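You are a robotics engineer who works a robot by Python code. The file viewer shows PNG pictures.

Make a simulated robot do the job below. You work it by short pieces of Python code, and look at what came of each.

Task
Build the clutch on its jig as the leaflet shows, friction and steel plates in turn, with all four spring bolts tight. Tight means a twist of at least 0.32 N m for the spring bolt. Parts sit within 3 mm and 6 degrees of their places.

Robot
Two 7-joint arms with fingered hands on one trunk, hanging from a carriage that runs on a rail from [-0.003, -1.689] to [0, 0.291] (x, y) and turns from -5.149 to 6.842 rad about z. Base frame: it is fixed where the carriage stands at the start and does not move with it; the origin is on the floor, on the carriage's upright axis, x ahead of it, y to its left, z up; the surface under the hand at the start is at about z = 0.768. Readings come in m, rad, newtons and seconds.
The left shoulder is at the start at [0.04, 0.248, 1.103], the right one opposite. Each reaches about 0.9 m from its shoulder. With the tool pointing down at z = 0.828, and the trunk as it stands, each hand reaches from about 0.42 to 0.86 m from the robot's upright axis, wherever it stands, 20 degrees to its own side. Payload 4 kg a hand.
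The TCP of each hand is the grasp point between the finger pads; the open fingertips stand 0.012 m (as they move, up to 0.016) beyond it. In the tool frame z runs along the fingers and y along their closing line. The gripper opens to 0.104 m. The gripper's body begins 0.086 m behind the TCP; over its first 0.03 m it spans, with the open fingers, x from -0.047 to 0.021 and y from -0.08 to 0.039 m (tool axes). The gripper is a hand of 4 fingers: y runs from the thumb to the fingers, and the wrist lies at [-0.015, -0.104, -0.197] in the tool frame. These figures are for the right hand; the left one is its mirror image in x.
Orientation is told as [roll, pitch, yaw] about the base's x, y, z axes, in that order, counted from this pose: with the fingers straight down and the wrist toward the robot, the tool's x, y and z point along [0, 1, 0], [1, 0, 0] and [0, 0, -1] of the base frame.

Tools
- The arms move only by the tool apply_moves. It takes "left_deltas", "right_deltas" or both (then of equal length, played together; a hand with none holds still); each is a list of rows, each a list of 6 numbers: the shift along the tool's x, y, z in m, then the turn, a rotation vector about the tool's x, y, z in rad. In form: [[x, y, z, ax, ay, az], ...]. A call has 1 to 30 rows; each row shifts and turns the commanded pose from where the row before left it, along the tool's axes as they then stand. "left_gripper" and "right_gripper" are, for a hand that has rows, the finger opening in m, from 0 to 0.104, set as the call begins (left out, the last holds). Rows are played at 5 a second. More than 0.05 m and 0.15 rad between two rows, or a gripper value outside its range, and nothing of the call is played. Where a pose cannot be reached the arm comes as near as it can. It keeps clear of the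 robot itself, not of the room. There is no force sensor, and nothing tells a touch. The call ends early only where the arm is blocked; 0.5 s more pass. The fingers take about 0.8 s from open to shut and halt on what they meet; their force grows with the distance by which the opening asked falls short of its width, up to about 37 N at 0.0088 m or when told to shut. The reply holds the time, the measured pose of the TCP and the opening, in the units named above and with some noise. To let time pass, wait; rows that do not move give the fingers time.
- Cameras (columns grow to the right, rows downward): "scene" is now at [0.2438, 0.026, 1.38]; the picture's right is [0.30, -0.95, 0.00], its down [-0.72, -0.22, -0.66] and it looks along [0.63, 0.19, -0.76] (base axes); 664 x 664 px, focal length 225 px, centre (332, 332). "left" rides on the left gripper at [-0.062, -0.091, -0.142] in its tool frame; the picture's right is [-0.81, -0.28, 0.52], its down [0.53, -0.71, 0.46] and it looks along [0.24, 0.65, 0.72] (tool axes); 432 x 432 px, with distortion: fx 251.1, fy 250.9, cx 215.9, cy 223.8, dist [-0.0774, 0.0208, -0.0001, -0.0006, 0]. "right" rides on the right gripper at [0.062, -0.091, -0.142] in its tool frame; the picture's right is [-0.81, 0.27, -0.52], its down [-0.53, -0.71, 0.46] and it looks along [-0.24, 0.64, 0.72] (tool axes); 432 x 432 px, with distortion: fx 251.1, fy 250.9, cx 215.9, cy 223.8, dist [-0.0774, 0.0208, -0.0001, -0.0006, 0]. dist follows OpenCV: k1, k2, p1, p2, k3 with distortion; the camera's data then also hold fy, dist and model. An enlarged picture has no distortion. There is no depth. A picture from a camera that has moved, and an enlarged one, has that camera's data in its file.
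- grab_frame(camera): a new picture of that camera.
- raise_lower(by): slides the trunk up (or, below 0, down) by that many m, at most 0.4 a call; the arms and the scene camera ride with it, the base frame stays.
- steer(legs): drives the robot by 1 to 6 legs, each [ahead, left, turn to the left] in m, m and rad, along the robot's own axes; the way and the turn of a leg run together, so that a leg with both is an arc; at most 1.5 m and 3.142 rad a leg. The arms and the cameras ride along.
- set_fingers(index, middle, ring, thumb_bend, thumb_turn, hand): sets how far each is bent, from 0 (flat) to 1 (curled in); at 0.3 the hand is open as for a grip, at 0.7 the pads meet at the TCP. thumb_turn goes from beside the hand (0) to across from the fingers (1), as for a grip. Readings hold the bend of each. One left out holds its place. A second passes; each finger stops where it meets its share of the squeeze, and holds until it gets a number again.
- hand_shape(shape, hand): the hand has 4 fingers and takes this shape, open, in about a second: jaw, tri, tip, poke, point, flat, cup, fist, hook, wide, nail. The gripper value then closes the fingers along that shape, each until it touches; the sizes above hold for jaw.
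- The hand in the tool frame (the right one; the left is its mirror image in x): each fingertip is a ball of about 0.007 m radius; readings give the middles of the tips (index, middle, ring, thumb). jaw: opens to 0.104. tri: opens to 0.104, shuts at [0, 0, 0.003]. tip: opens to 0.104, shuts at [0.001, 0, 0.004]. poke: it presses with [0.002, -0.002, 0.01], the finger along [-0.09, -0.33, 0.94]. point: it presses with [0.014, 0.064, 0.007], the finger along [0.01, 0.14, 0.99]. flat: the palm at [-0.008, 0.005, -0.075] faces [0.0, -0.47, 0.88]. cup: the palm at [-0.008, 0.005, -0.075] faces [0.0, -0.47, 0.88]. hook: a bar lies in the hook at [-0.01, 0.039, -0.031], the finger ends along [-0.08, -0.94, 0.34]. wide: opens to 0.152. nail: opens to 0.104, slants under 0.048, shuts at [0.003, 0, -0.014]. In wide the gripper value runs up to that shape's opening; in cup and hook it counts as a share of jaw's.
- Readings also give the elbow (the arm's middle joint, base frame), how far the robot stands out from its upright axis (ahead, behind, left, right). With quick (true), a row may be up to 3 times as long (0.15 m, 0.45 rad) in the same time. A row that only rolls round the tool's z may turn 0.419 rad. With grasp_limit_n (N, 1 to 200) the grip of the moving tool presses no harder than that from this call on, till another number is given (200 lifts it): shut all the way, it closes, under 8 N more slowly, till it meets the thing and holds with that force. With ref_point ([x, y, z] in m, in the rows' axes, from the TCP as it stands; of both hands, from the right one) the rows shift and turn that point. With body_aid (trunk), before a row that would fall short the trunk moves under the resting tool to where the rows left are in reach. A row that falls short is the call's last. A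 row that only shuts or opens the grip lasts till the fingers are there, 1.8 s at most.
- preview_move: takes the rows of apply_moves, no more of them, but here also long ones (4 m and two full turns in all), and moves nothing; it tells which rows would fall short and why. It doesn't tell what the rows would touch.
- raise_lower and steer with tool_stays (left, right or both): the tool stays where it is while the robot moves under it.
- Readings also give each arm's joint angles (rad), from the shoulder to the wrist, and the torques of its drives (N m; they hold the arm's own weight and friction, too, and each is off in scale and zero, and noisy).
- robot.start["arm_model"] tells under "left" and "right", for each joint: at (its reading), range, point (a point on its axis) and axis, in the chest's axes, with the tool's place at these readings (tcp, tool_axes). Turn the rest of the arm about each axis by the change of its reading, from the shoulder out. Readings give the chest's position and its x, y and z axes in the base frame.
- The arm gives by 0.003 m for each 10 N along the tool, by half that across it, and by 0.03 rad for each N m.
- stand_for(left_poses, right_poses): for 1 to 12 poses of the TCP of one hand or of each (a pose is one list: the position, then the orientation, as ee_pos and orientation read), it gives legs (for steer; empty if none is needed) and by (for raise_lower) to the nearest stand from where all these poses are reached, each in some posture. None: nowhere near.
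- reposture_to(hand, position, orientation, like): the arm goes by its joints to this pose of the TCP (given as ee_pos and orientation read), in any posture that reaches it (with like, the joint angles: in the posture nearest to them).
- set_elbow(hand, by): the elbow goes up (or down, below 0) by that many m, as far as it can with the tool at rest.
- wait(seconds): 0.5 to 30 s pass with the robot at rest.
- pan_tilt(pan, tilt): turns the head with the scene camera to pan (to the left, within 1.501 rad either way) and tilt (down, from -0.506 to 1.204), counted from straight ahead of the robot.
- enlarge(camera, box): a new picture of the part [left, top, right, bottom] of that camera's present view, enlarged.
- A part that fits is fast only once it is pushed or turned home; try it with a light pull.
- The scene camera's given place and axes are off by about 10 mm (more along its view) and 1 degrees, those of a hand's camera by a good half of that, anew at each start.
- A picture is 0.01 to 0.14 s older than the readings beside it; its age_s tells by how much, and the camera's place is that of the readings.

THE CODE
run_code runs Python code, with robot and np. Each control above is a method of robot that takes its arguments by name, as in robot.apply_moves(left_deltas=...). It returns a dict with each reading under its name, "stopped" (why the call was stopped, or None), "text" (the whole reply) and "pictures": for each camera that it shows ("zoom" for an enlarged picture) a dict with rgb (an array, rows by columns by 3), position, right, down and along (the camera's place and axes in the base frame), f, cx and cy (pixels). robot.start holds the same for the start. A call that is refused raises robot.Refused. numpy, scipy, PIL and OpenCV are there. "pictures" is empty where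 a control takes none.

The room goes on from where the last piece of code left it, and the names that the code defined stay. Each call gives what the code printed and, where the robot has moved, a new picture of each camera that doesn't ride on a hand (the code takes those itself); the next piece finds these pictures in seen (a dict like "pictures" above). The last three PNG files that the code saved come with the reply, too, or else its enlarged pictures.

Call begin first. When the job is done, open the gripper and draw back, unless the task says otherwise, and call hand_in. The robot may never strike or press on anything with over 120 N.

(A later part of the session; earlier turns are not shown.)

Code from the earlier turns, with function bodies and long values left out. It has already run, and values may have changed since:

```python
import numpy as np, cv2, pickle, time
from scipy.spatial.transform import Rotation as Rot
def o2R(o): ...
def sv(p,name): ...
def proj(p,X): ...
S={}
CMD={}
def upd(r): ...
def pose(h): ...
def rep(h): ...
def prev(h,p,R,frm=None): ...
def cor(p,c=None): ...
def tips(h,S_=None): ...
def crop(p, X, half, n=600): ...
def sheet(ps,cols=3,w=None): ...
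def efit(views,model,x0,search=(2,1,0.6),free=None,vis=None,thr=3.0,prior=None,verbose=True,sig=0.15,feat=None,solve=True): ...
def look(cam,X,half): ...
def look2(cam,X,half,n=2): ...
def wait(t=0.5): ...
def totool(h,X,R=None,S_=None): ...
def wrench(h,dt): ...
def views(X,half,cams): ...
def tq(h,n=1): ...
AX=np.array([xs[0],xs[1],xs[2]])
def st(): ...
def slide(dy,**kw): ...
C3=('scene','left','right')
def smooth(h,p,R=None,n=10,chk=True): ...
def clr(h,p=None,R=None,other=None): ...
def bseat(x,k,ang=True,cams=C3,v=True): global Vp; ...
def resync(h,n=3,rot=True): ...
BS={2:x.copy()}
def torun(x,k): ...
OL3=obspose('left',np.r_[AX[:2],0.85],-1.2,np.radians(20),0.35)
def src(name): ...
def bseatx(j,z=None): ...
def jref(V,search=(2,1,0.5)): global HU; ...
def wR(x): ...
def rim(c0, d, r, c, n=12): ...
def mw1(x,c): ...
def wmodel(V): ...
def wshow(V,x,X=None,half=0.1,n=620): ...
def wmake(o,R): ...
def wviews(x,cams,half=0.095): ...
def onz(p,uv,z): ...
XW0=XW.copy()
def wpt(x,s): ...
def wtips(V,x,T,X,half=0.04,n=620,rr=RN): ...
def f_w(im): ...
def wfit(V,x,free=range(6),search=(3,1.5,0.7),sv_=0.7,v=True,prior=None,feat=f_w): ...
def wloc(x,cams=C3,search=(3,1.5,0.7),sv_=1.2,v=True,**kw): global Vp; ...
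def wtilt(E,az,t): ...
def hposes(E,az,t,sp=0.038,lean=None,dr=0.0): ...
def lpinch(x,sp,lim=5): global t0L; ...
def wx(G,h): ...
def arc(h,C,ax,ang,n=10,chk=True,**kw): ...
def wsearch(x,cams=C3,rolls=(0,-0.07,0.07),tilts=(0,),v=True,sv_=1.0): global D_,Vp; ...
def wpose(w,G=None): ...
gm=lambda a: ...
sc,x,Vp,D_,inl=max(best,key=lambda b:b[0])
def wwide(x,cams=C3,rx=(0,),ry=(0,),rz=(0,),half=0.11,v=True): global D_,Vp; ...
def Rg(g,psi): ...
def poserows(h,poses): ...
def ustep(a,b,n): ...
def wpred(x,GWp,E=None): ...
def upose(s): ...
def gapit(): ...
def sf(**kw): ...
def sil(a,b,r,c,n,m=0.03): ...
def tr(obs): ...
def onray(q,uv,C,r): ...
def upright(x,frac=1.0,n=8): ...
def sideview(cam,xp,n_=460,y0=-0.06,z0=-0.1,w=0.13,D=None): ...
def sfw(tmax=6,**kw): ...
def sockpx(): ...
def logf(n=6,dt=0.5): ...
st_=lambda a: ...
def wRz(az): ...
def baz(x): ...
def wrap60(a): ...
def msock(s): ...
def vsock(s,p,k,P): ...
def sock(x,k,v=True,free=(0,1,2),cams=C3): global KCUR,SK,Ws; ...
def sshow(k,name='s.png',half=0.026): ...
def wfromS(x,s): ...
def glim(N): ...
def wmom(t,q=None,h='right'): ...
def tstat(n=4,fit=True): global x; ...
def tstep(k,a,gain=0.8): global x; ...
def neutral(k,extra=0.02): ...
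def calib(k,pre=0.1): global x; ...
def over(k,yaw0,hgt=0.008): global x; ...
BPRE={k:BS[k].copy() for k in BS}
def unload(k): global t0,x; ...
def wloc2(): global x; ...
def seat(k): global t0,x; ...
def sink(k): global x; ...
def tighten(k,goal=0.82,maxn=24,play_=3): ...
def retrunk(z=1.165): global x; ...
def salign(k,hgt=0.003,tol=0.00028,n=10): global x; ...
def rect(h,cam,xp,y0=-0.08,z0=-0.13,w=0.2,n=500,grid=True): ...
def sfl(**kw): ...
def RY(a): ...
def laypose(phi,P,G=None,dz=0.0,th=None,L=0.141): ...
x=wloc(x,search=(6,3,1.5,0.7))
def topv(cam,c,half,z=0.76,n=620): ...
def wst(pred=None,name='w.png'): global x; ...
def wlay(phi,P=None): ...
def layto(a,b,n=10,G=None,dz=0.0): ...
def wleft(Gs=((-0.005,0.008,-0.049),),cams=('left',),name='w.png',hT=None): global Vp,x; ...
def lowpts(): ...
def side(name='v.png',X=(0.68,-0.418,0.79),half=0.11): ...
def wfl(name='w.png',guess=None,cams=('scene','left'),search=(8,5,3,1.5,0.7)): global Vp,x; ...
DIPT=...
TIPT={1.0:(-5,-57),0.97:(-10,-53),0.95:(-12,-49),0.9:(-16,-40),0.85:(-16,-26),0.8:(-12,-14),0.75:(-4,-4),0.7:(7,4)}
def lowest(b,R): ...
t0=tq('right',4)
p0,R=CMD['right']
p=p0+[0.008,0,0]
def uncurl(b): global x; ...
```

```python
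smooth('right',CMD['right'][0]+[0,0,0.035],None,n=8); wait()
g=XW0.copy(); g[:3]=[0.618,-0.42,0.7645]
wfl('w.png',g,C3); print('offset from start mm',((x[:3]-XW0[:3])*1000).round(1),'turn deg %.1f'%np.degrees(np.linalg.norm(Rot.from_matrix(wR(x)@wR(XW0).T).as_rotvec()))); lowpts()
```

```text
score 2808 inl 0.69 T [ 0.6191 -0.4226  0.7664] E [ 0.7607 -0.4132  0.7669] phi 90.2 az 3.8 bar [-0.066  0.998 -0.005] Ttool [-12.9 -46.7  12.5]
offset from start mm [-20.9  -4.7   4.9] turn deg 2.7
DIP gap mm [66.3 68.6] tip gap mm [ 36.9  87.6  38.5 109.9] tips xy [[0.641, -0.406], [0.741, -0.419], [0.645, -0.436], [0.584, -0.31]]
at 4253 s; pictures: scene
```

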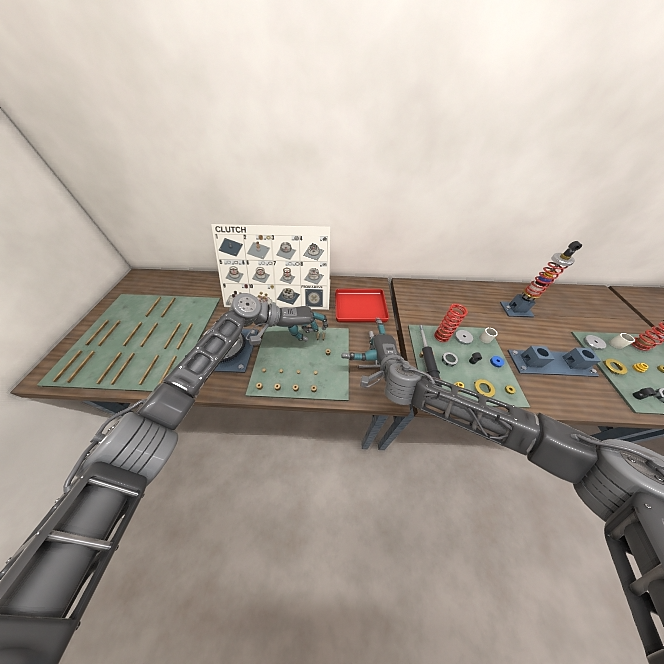

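```python
smooth('right',CMD['right'][0]+[-0.03,0,0.09],None,n=10); wait()
ps=robot.start['pictures']; print(list(ps)); p=dict(ps['scene']); p['cam']='scene'
try: pc=cor(p)
except Exception as e: print(e); pc=p
def topimg(p,c,half,z=0.765,n=700):
    g=(np.arange(n)/n-0.5)*2*half; U,V_=np.meshgrid(g,g)
    P=np.c_[c[0]-V_.ravel(),c[1]-U.ravel(),np.full(U.size,z)]; uv=proj(p,P).reshape(n,n,2).astype(np.float32); im=cv2.remap(p['rgb'],uv[...,0],uv[...,1],cv2.INTER_CUBIC).copy()
    px=lambda q:(int((c[1]-q[1])/2/half*n+n/2),int((c[0]-q[0])/2/half*n+n/2))
    u=wR(XW0)[:,0]*0.06
    for q in (XW0[:3]-u,XW0[:3]+u,XW0[:3],wpt(XW0,0.142)): cv2.circle(im,px(q),3,(0,255,0),-1)
    return im
S['time_s']+=1e-4; q=cor(look2('scene',[0.72,-0.42,0.76],0.3))
sv(sheet([topimg(pc,[0.72,-0.42],0.28),topimg(q,[0.72,-0.42],0.28)],2),'t.png'); sv(p,'start.png')
```

```text
['scene', 'right', 'left']
at 4256 s; pictures: scene, t.png, start.png
```

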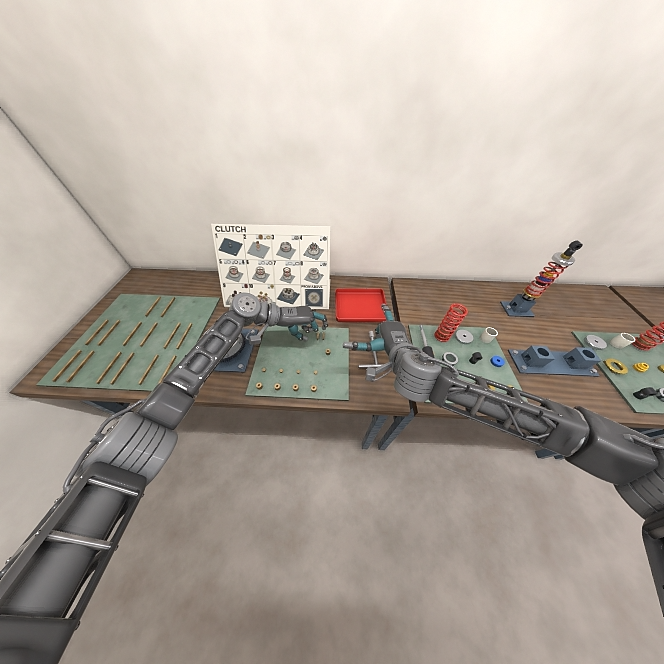

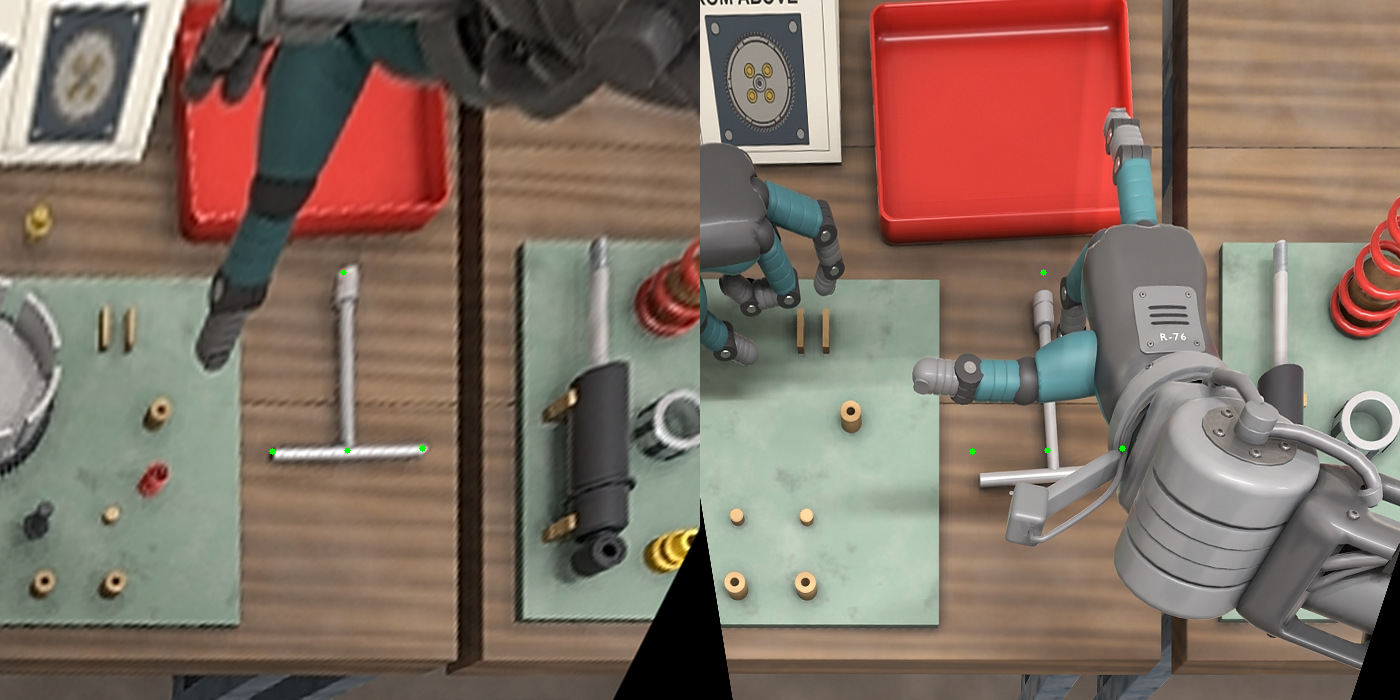

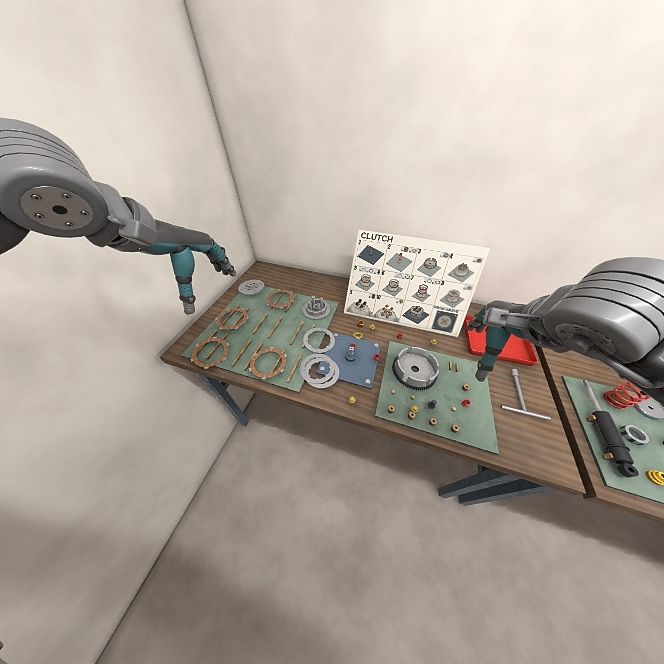

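```python
smooth('left',CMD['left'][0]+[-0.02,0.0,0.13],None,n=12)
smooth('right',[0.58,-0.40,0.97],o2R([0,0,0.1]),n=14); glim(200)
upd(robot.hand_shape(shape='jaw',hand='right')); wait(1.0); print(S['right_bend'],S['right_finger_gap'])
print(clr('left'),clr('right')); st()
smooth('left',[0.63,-0.08,0.98],o2R([0,-0.45,-1.2]),n=12); print(clr('left')); st()
```

```text
[0.31, 0.3, 0.3, 0.34, 0.97] 0.0962
{'table': 162, 'jig': 230, 'posts': 210, 'leaf': 275, 'hand': 138} {'table': 166, 'jig': 434, 'posts': 457, 'leaf': 325, 'hand': 138}
chest [-0.0001, -0.2946, 1.1373] hd 0.038 elbows [0.3067, 0.084, 1.0255] [0.3074, -0.7343, 1.1151] so [0.704, 0.094, 0.449, 0.522]
{'table': 168, 'jig': 155, 'posts': 144, 'leaf': 299, 'hand': 259}
chest [-0.0006, -0.2961, 1.1416] hd 0.038 elbows [0.2462, 0.1643, 1.0208] [0.3107, -0.7328, 1.1212] so [0.679, 0.094, 0.53, 0.523]
at 4267 s; pictures: scene
```

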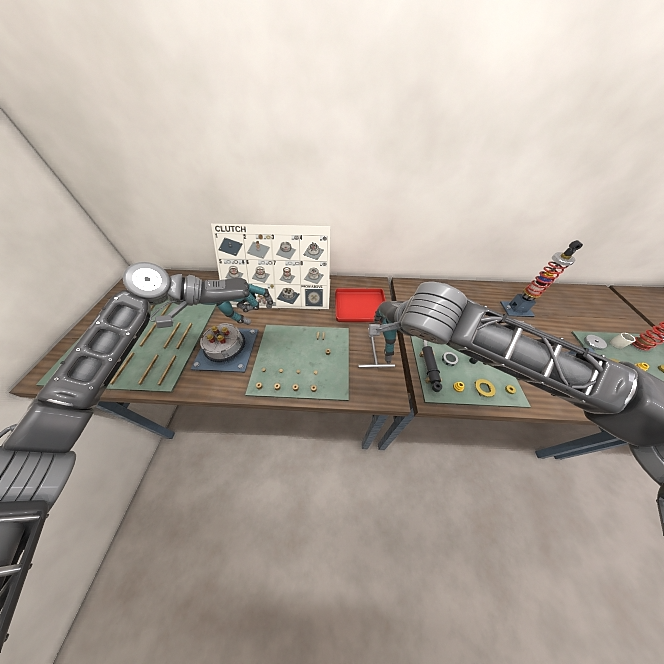

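```python
slide(0.32); resync('left'); resync('right')
print(prev('left',*OL3)[:40]); smooth('left',OL3[0]+[0,0,0.01],OL3[1],n=12)
smooth('right',[0.645,0.02,0.97],o2R([0,0,-0.3]),n=14); wait(1.0); st(); print(clr('left'),clr('right'))
for k in range(4):
    KCUR=k; b=bseat(BS[k].copy(),k); print(k,'change since tightened %.1f deg, total %.1f'%(np.degrees(b[5]-BS[k][5]),np.degrees(b[5]-BPRE[k][5])))
KCUR=None; V=views([AX[0],AX[1],0.82],0.085,C3); sv(sheet([crop(p,[AX[0],AX[1],0.82],0.085,620) for p in V],3),'c.png')
```

```text
chest [-0.0003, 0.02, 1.1395] hd 0.038 elbows [0.25, 0.4776, 1.0194] [0.3101, -0.4225, 1.1184] so [0.68, 0.094, 0.53, 0.522]
every row is in reach
left fingertips at
chest [-0.0004, 0.0207, 1.1394] hd 0.038 elbows [0.252, 0.4599, 0.9988] [0.3721, -0.2717, 1.1279] so [0.716, 0.094, 0.513, 0.378]
{'table': 82, 'jig': 118, 'posts': 134, 'leaf': 227, 'hand': 195} {'table': 166, 'jig': 126, 'posts': 96, 'leaf': 264, 'hand': 195}
top 0.85491 gap to post mm 0.92 ang -29.257 inl 0.91 n 315 ref 0.91 hub -0.054
0 change since tightened 1.5 deg, total -24.7
top 0.85483 gap to post mm 0.85 ang -27.407 inl 0.92 n 311 ref 0.90 hub -0.055
1 change since tightened 2.6 deg, total -27.2
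top 0.85484 gap to post mm 0.85 ang -46.472 inl 0.90 n 320 ref 0.90 hub -0.057
2 change since tightened 0.6 deg, total -25.1
top 0.85489 gap to post mm 0.91 ang -26.101 inl 0.90 n 315 ref 0.91 hub -0.057
3 change since tightened 0.4 deg, total -26.5
at 4297 s; pictures: scene, c.png
```

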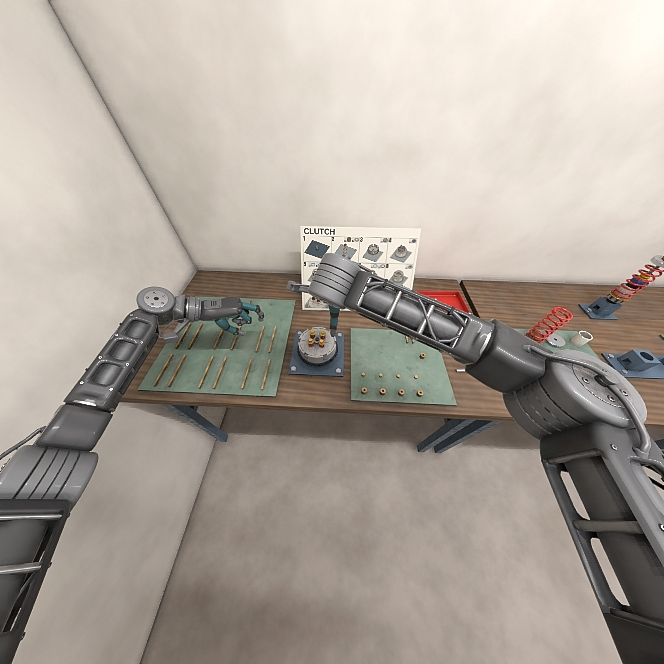

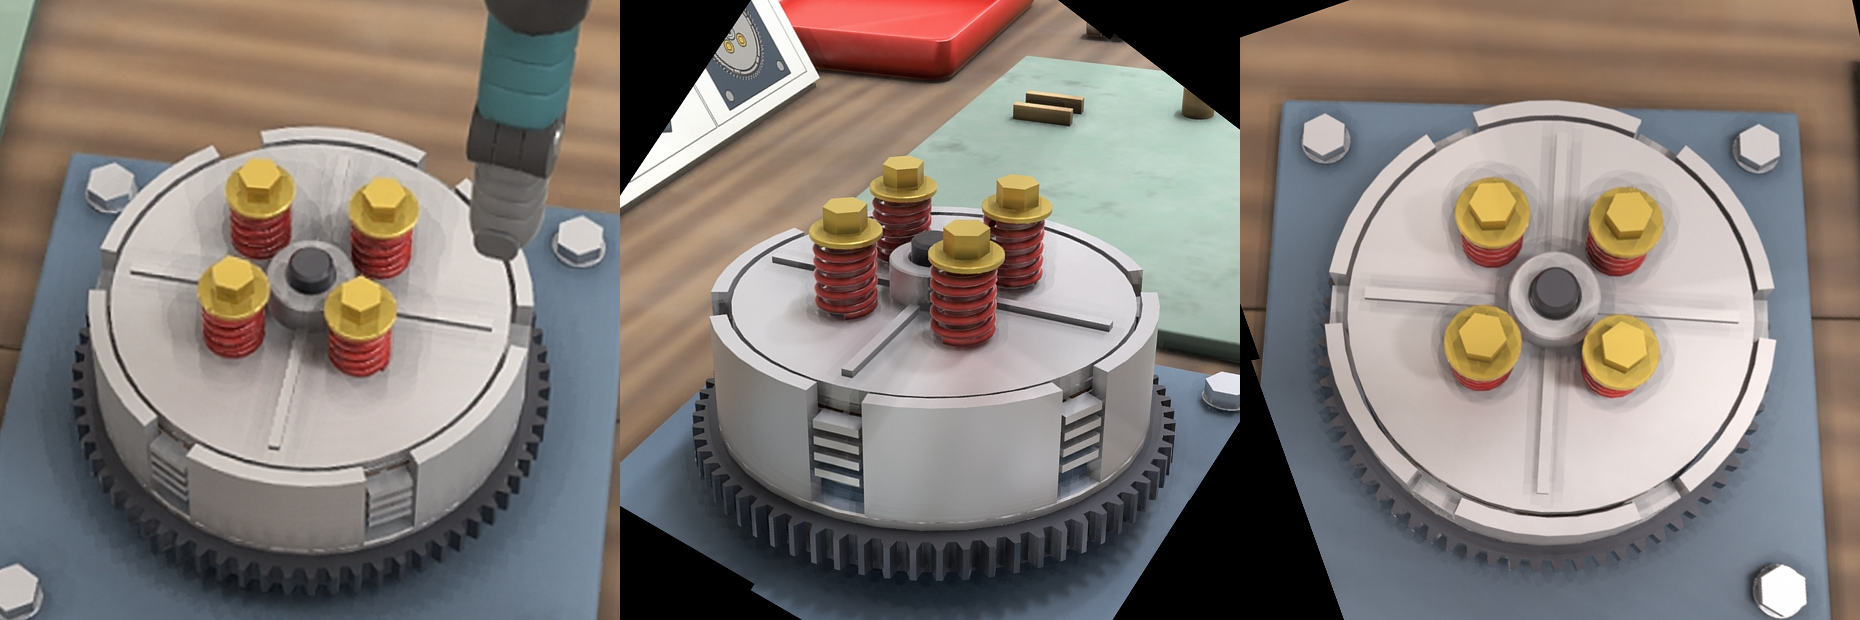

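```python
def allb():
    global KCUR
    o=[]
    for k in range(4):
        KCUR=k; b=BS[k].copy()
        for i in range(2): b=bseat(b,k,v=False)
        o.append(np.degrees(b[5]-BPRE[k][5]))
    KCUR=None; print(round(S['time_s']),np.round(o,1))
allb()
for i in range(3): wait(30)
allb()
```

```text
4283 [-25.4 -27.4 -25.  -26.4]
4416 [-25.  -27.5 -25.2 -26.4]
at 4440 s; pictures: scene, 18715_zoom.png, 18716_zoom.png, 18717_zoom.png
```

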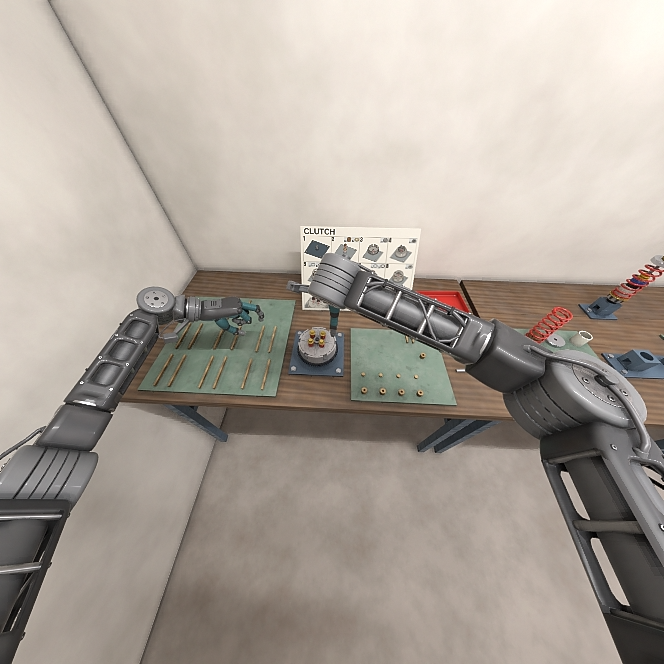

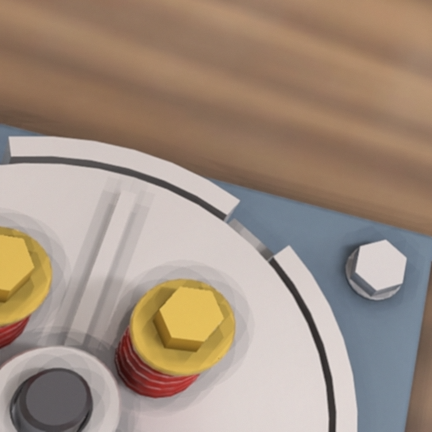

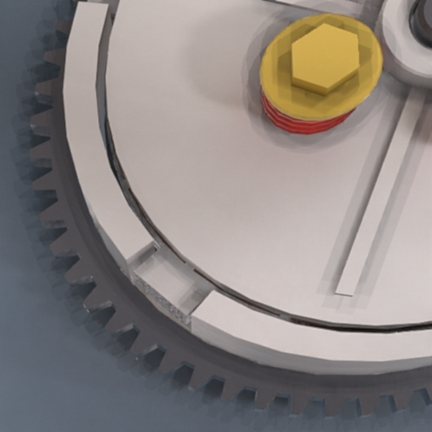

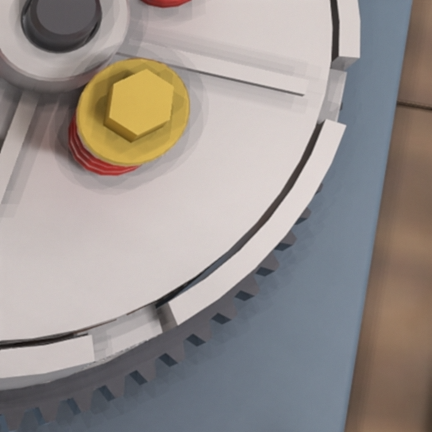

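```python
smooth('right',[0.55,-0.25,1.0],o2R([0,0,0.1]),n=14)
smooth('left',CMD['left'][0]+[0,0,0.11],None,n=10)
smooth('left',[0.56,0.29,1.0],o2R([0,-0.2,-0.7]),n=14)
upd(robot.hand_shape(shape='jaw',hand='left')); wait(1.0)
upd(robot.apply_moves(left_deltas=[[0]*6],right_deltas=[[0]*6],left_gripper=0.1,right_gripper=0.1)); wait(1.0); st(); print(S['left_finger_gap'],S['right_finger_gap'],clr('left'),clr('right'))
S['time_s']+=1e-4
p=cor(look2('scene',[0.92,-0.04,0.86],0.25)); n=1400; m=950
Y,Sg=np.meshgrid(np.linspace(0.21,-0.29,n),np.linspace(0.34,0,m)); Z=0.76+Sg*0.866; X=0.8625-0.0195*Y+0.577*(Z-0.76)
uv=proj(p,np.c_[X.ravel(),Y.ravel(),Z.ravel()]).reshape(m,n,2).astype(np.float32); sv(cv2.remap(p['rgb'],uv[...,0],uv[...,1],cv2.INTER_CUBIC),'leaf.png')
q=look('scene',[AX[0],AX[1],0.82],0.1); sv(q,'fin.png')
```

```text
chest [0.0004, 0.0198, 1.1392] hd 0.038 elbows [0.1686, 0.5547, 1.0676] [0.1986, -0.5152, 1.1313] so [0.642, 0.094, 0.61, 0.617]
0.0962 0.0992 {'table': 192, 'jig': 210, 'posts': 208, 'leaf': 353, 'hand': 448} {'table': 196, 'jig': 317, 'posts': 331, 'leaf': 363, 'hand': 448}
at 4455 s; pictures: scene, leaf.png, fin.png
```

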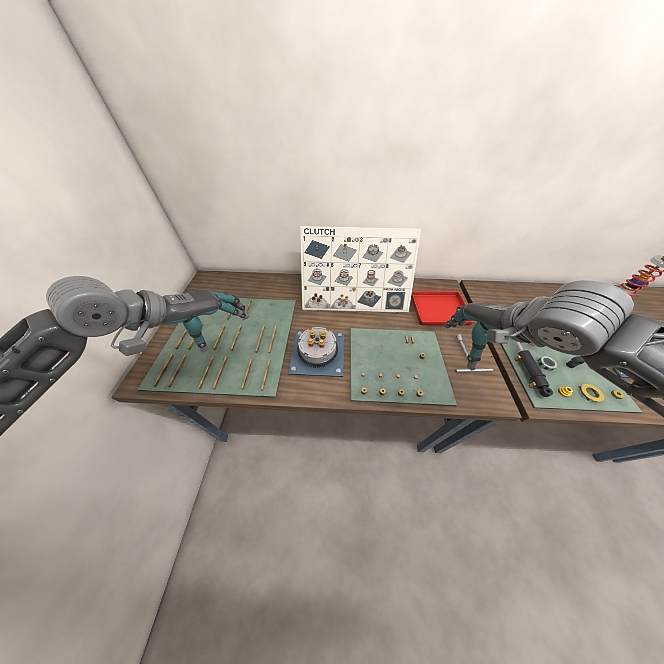

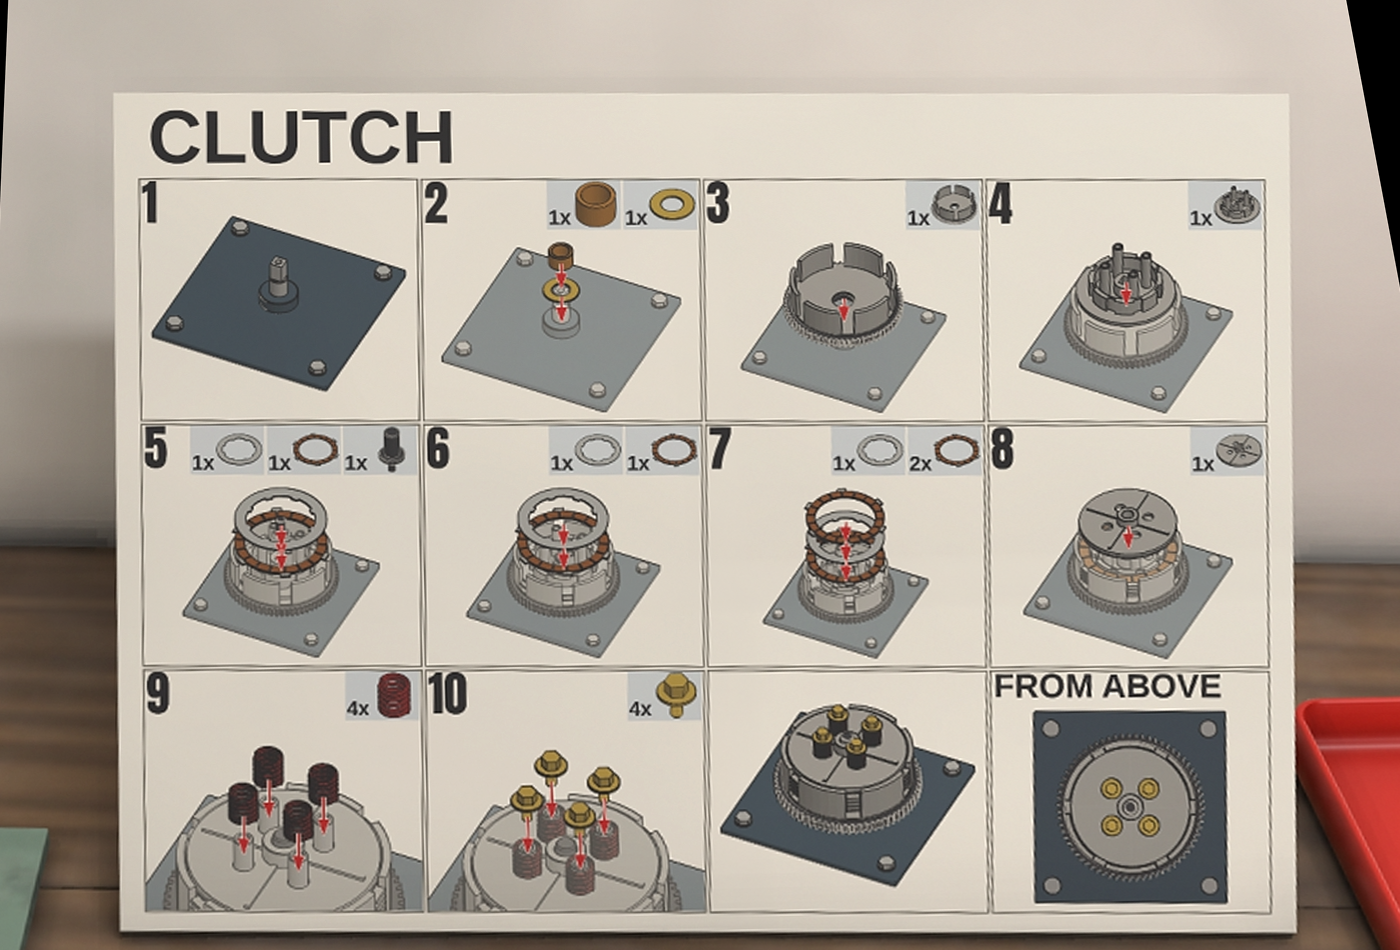

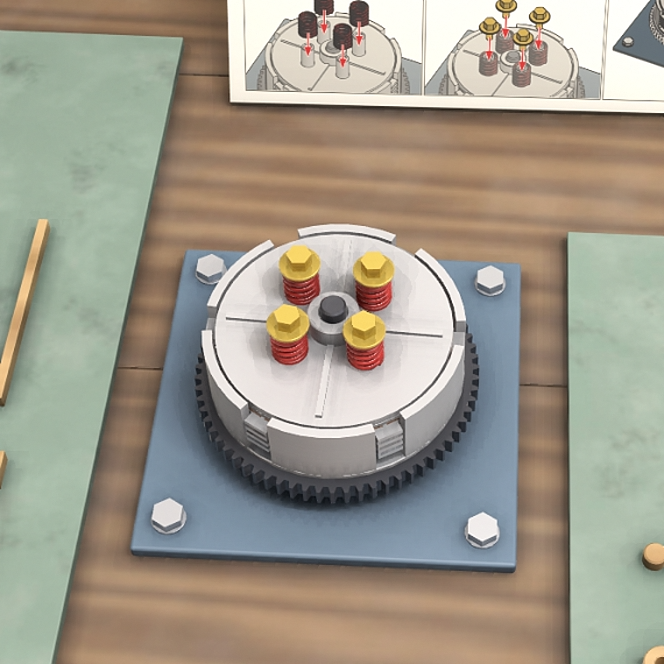

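Request:
hand_in()

```text
Handed in.
```

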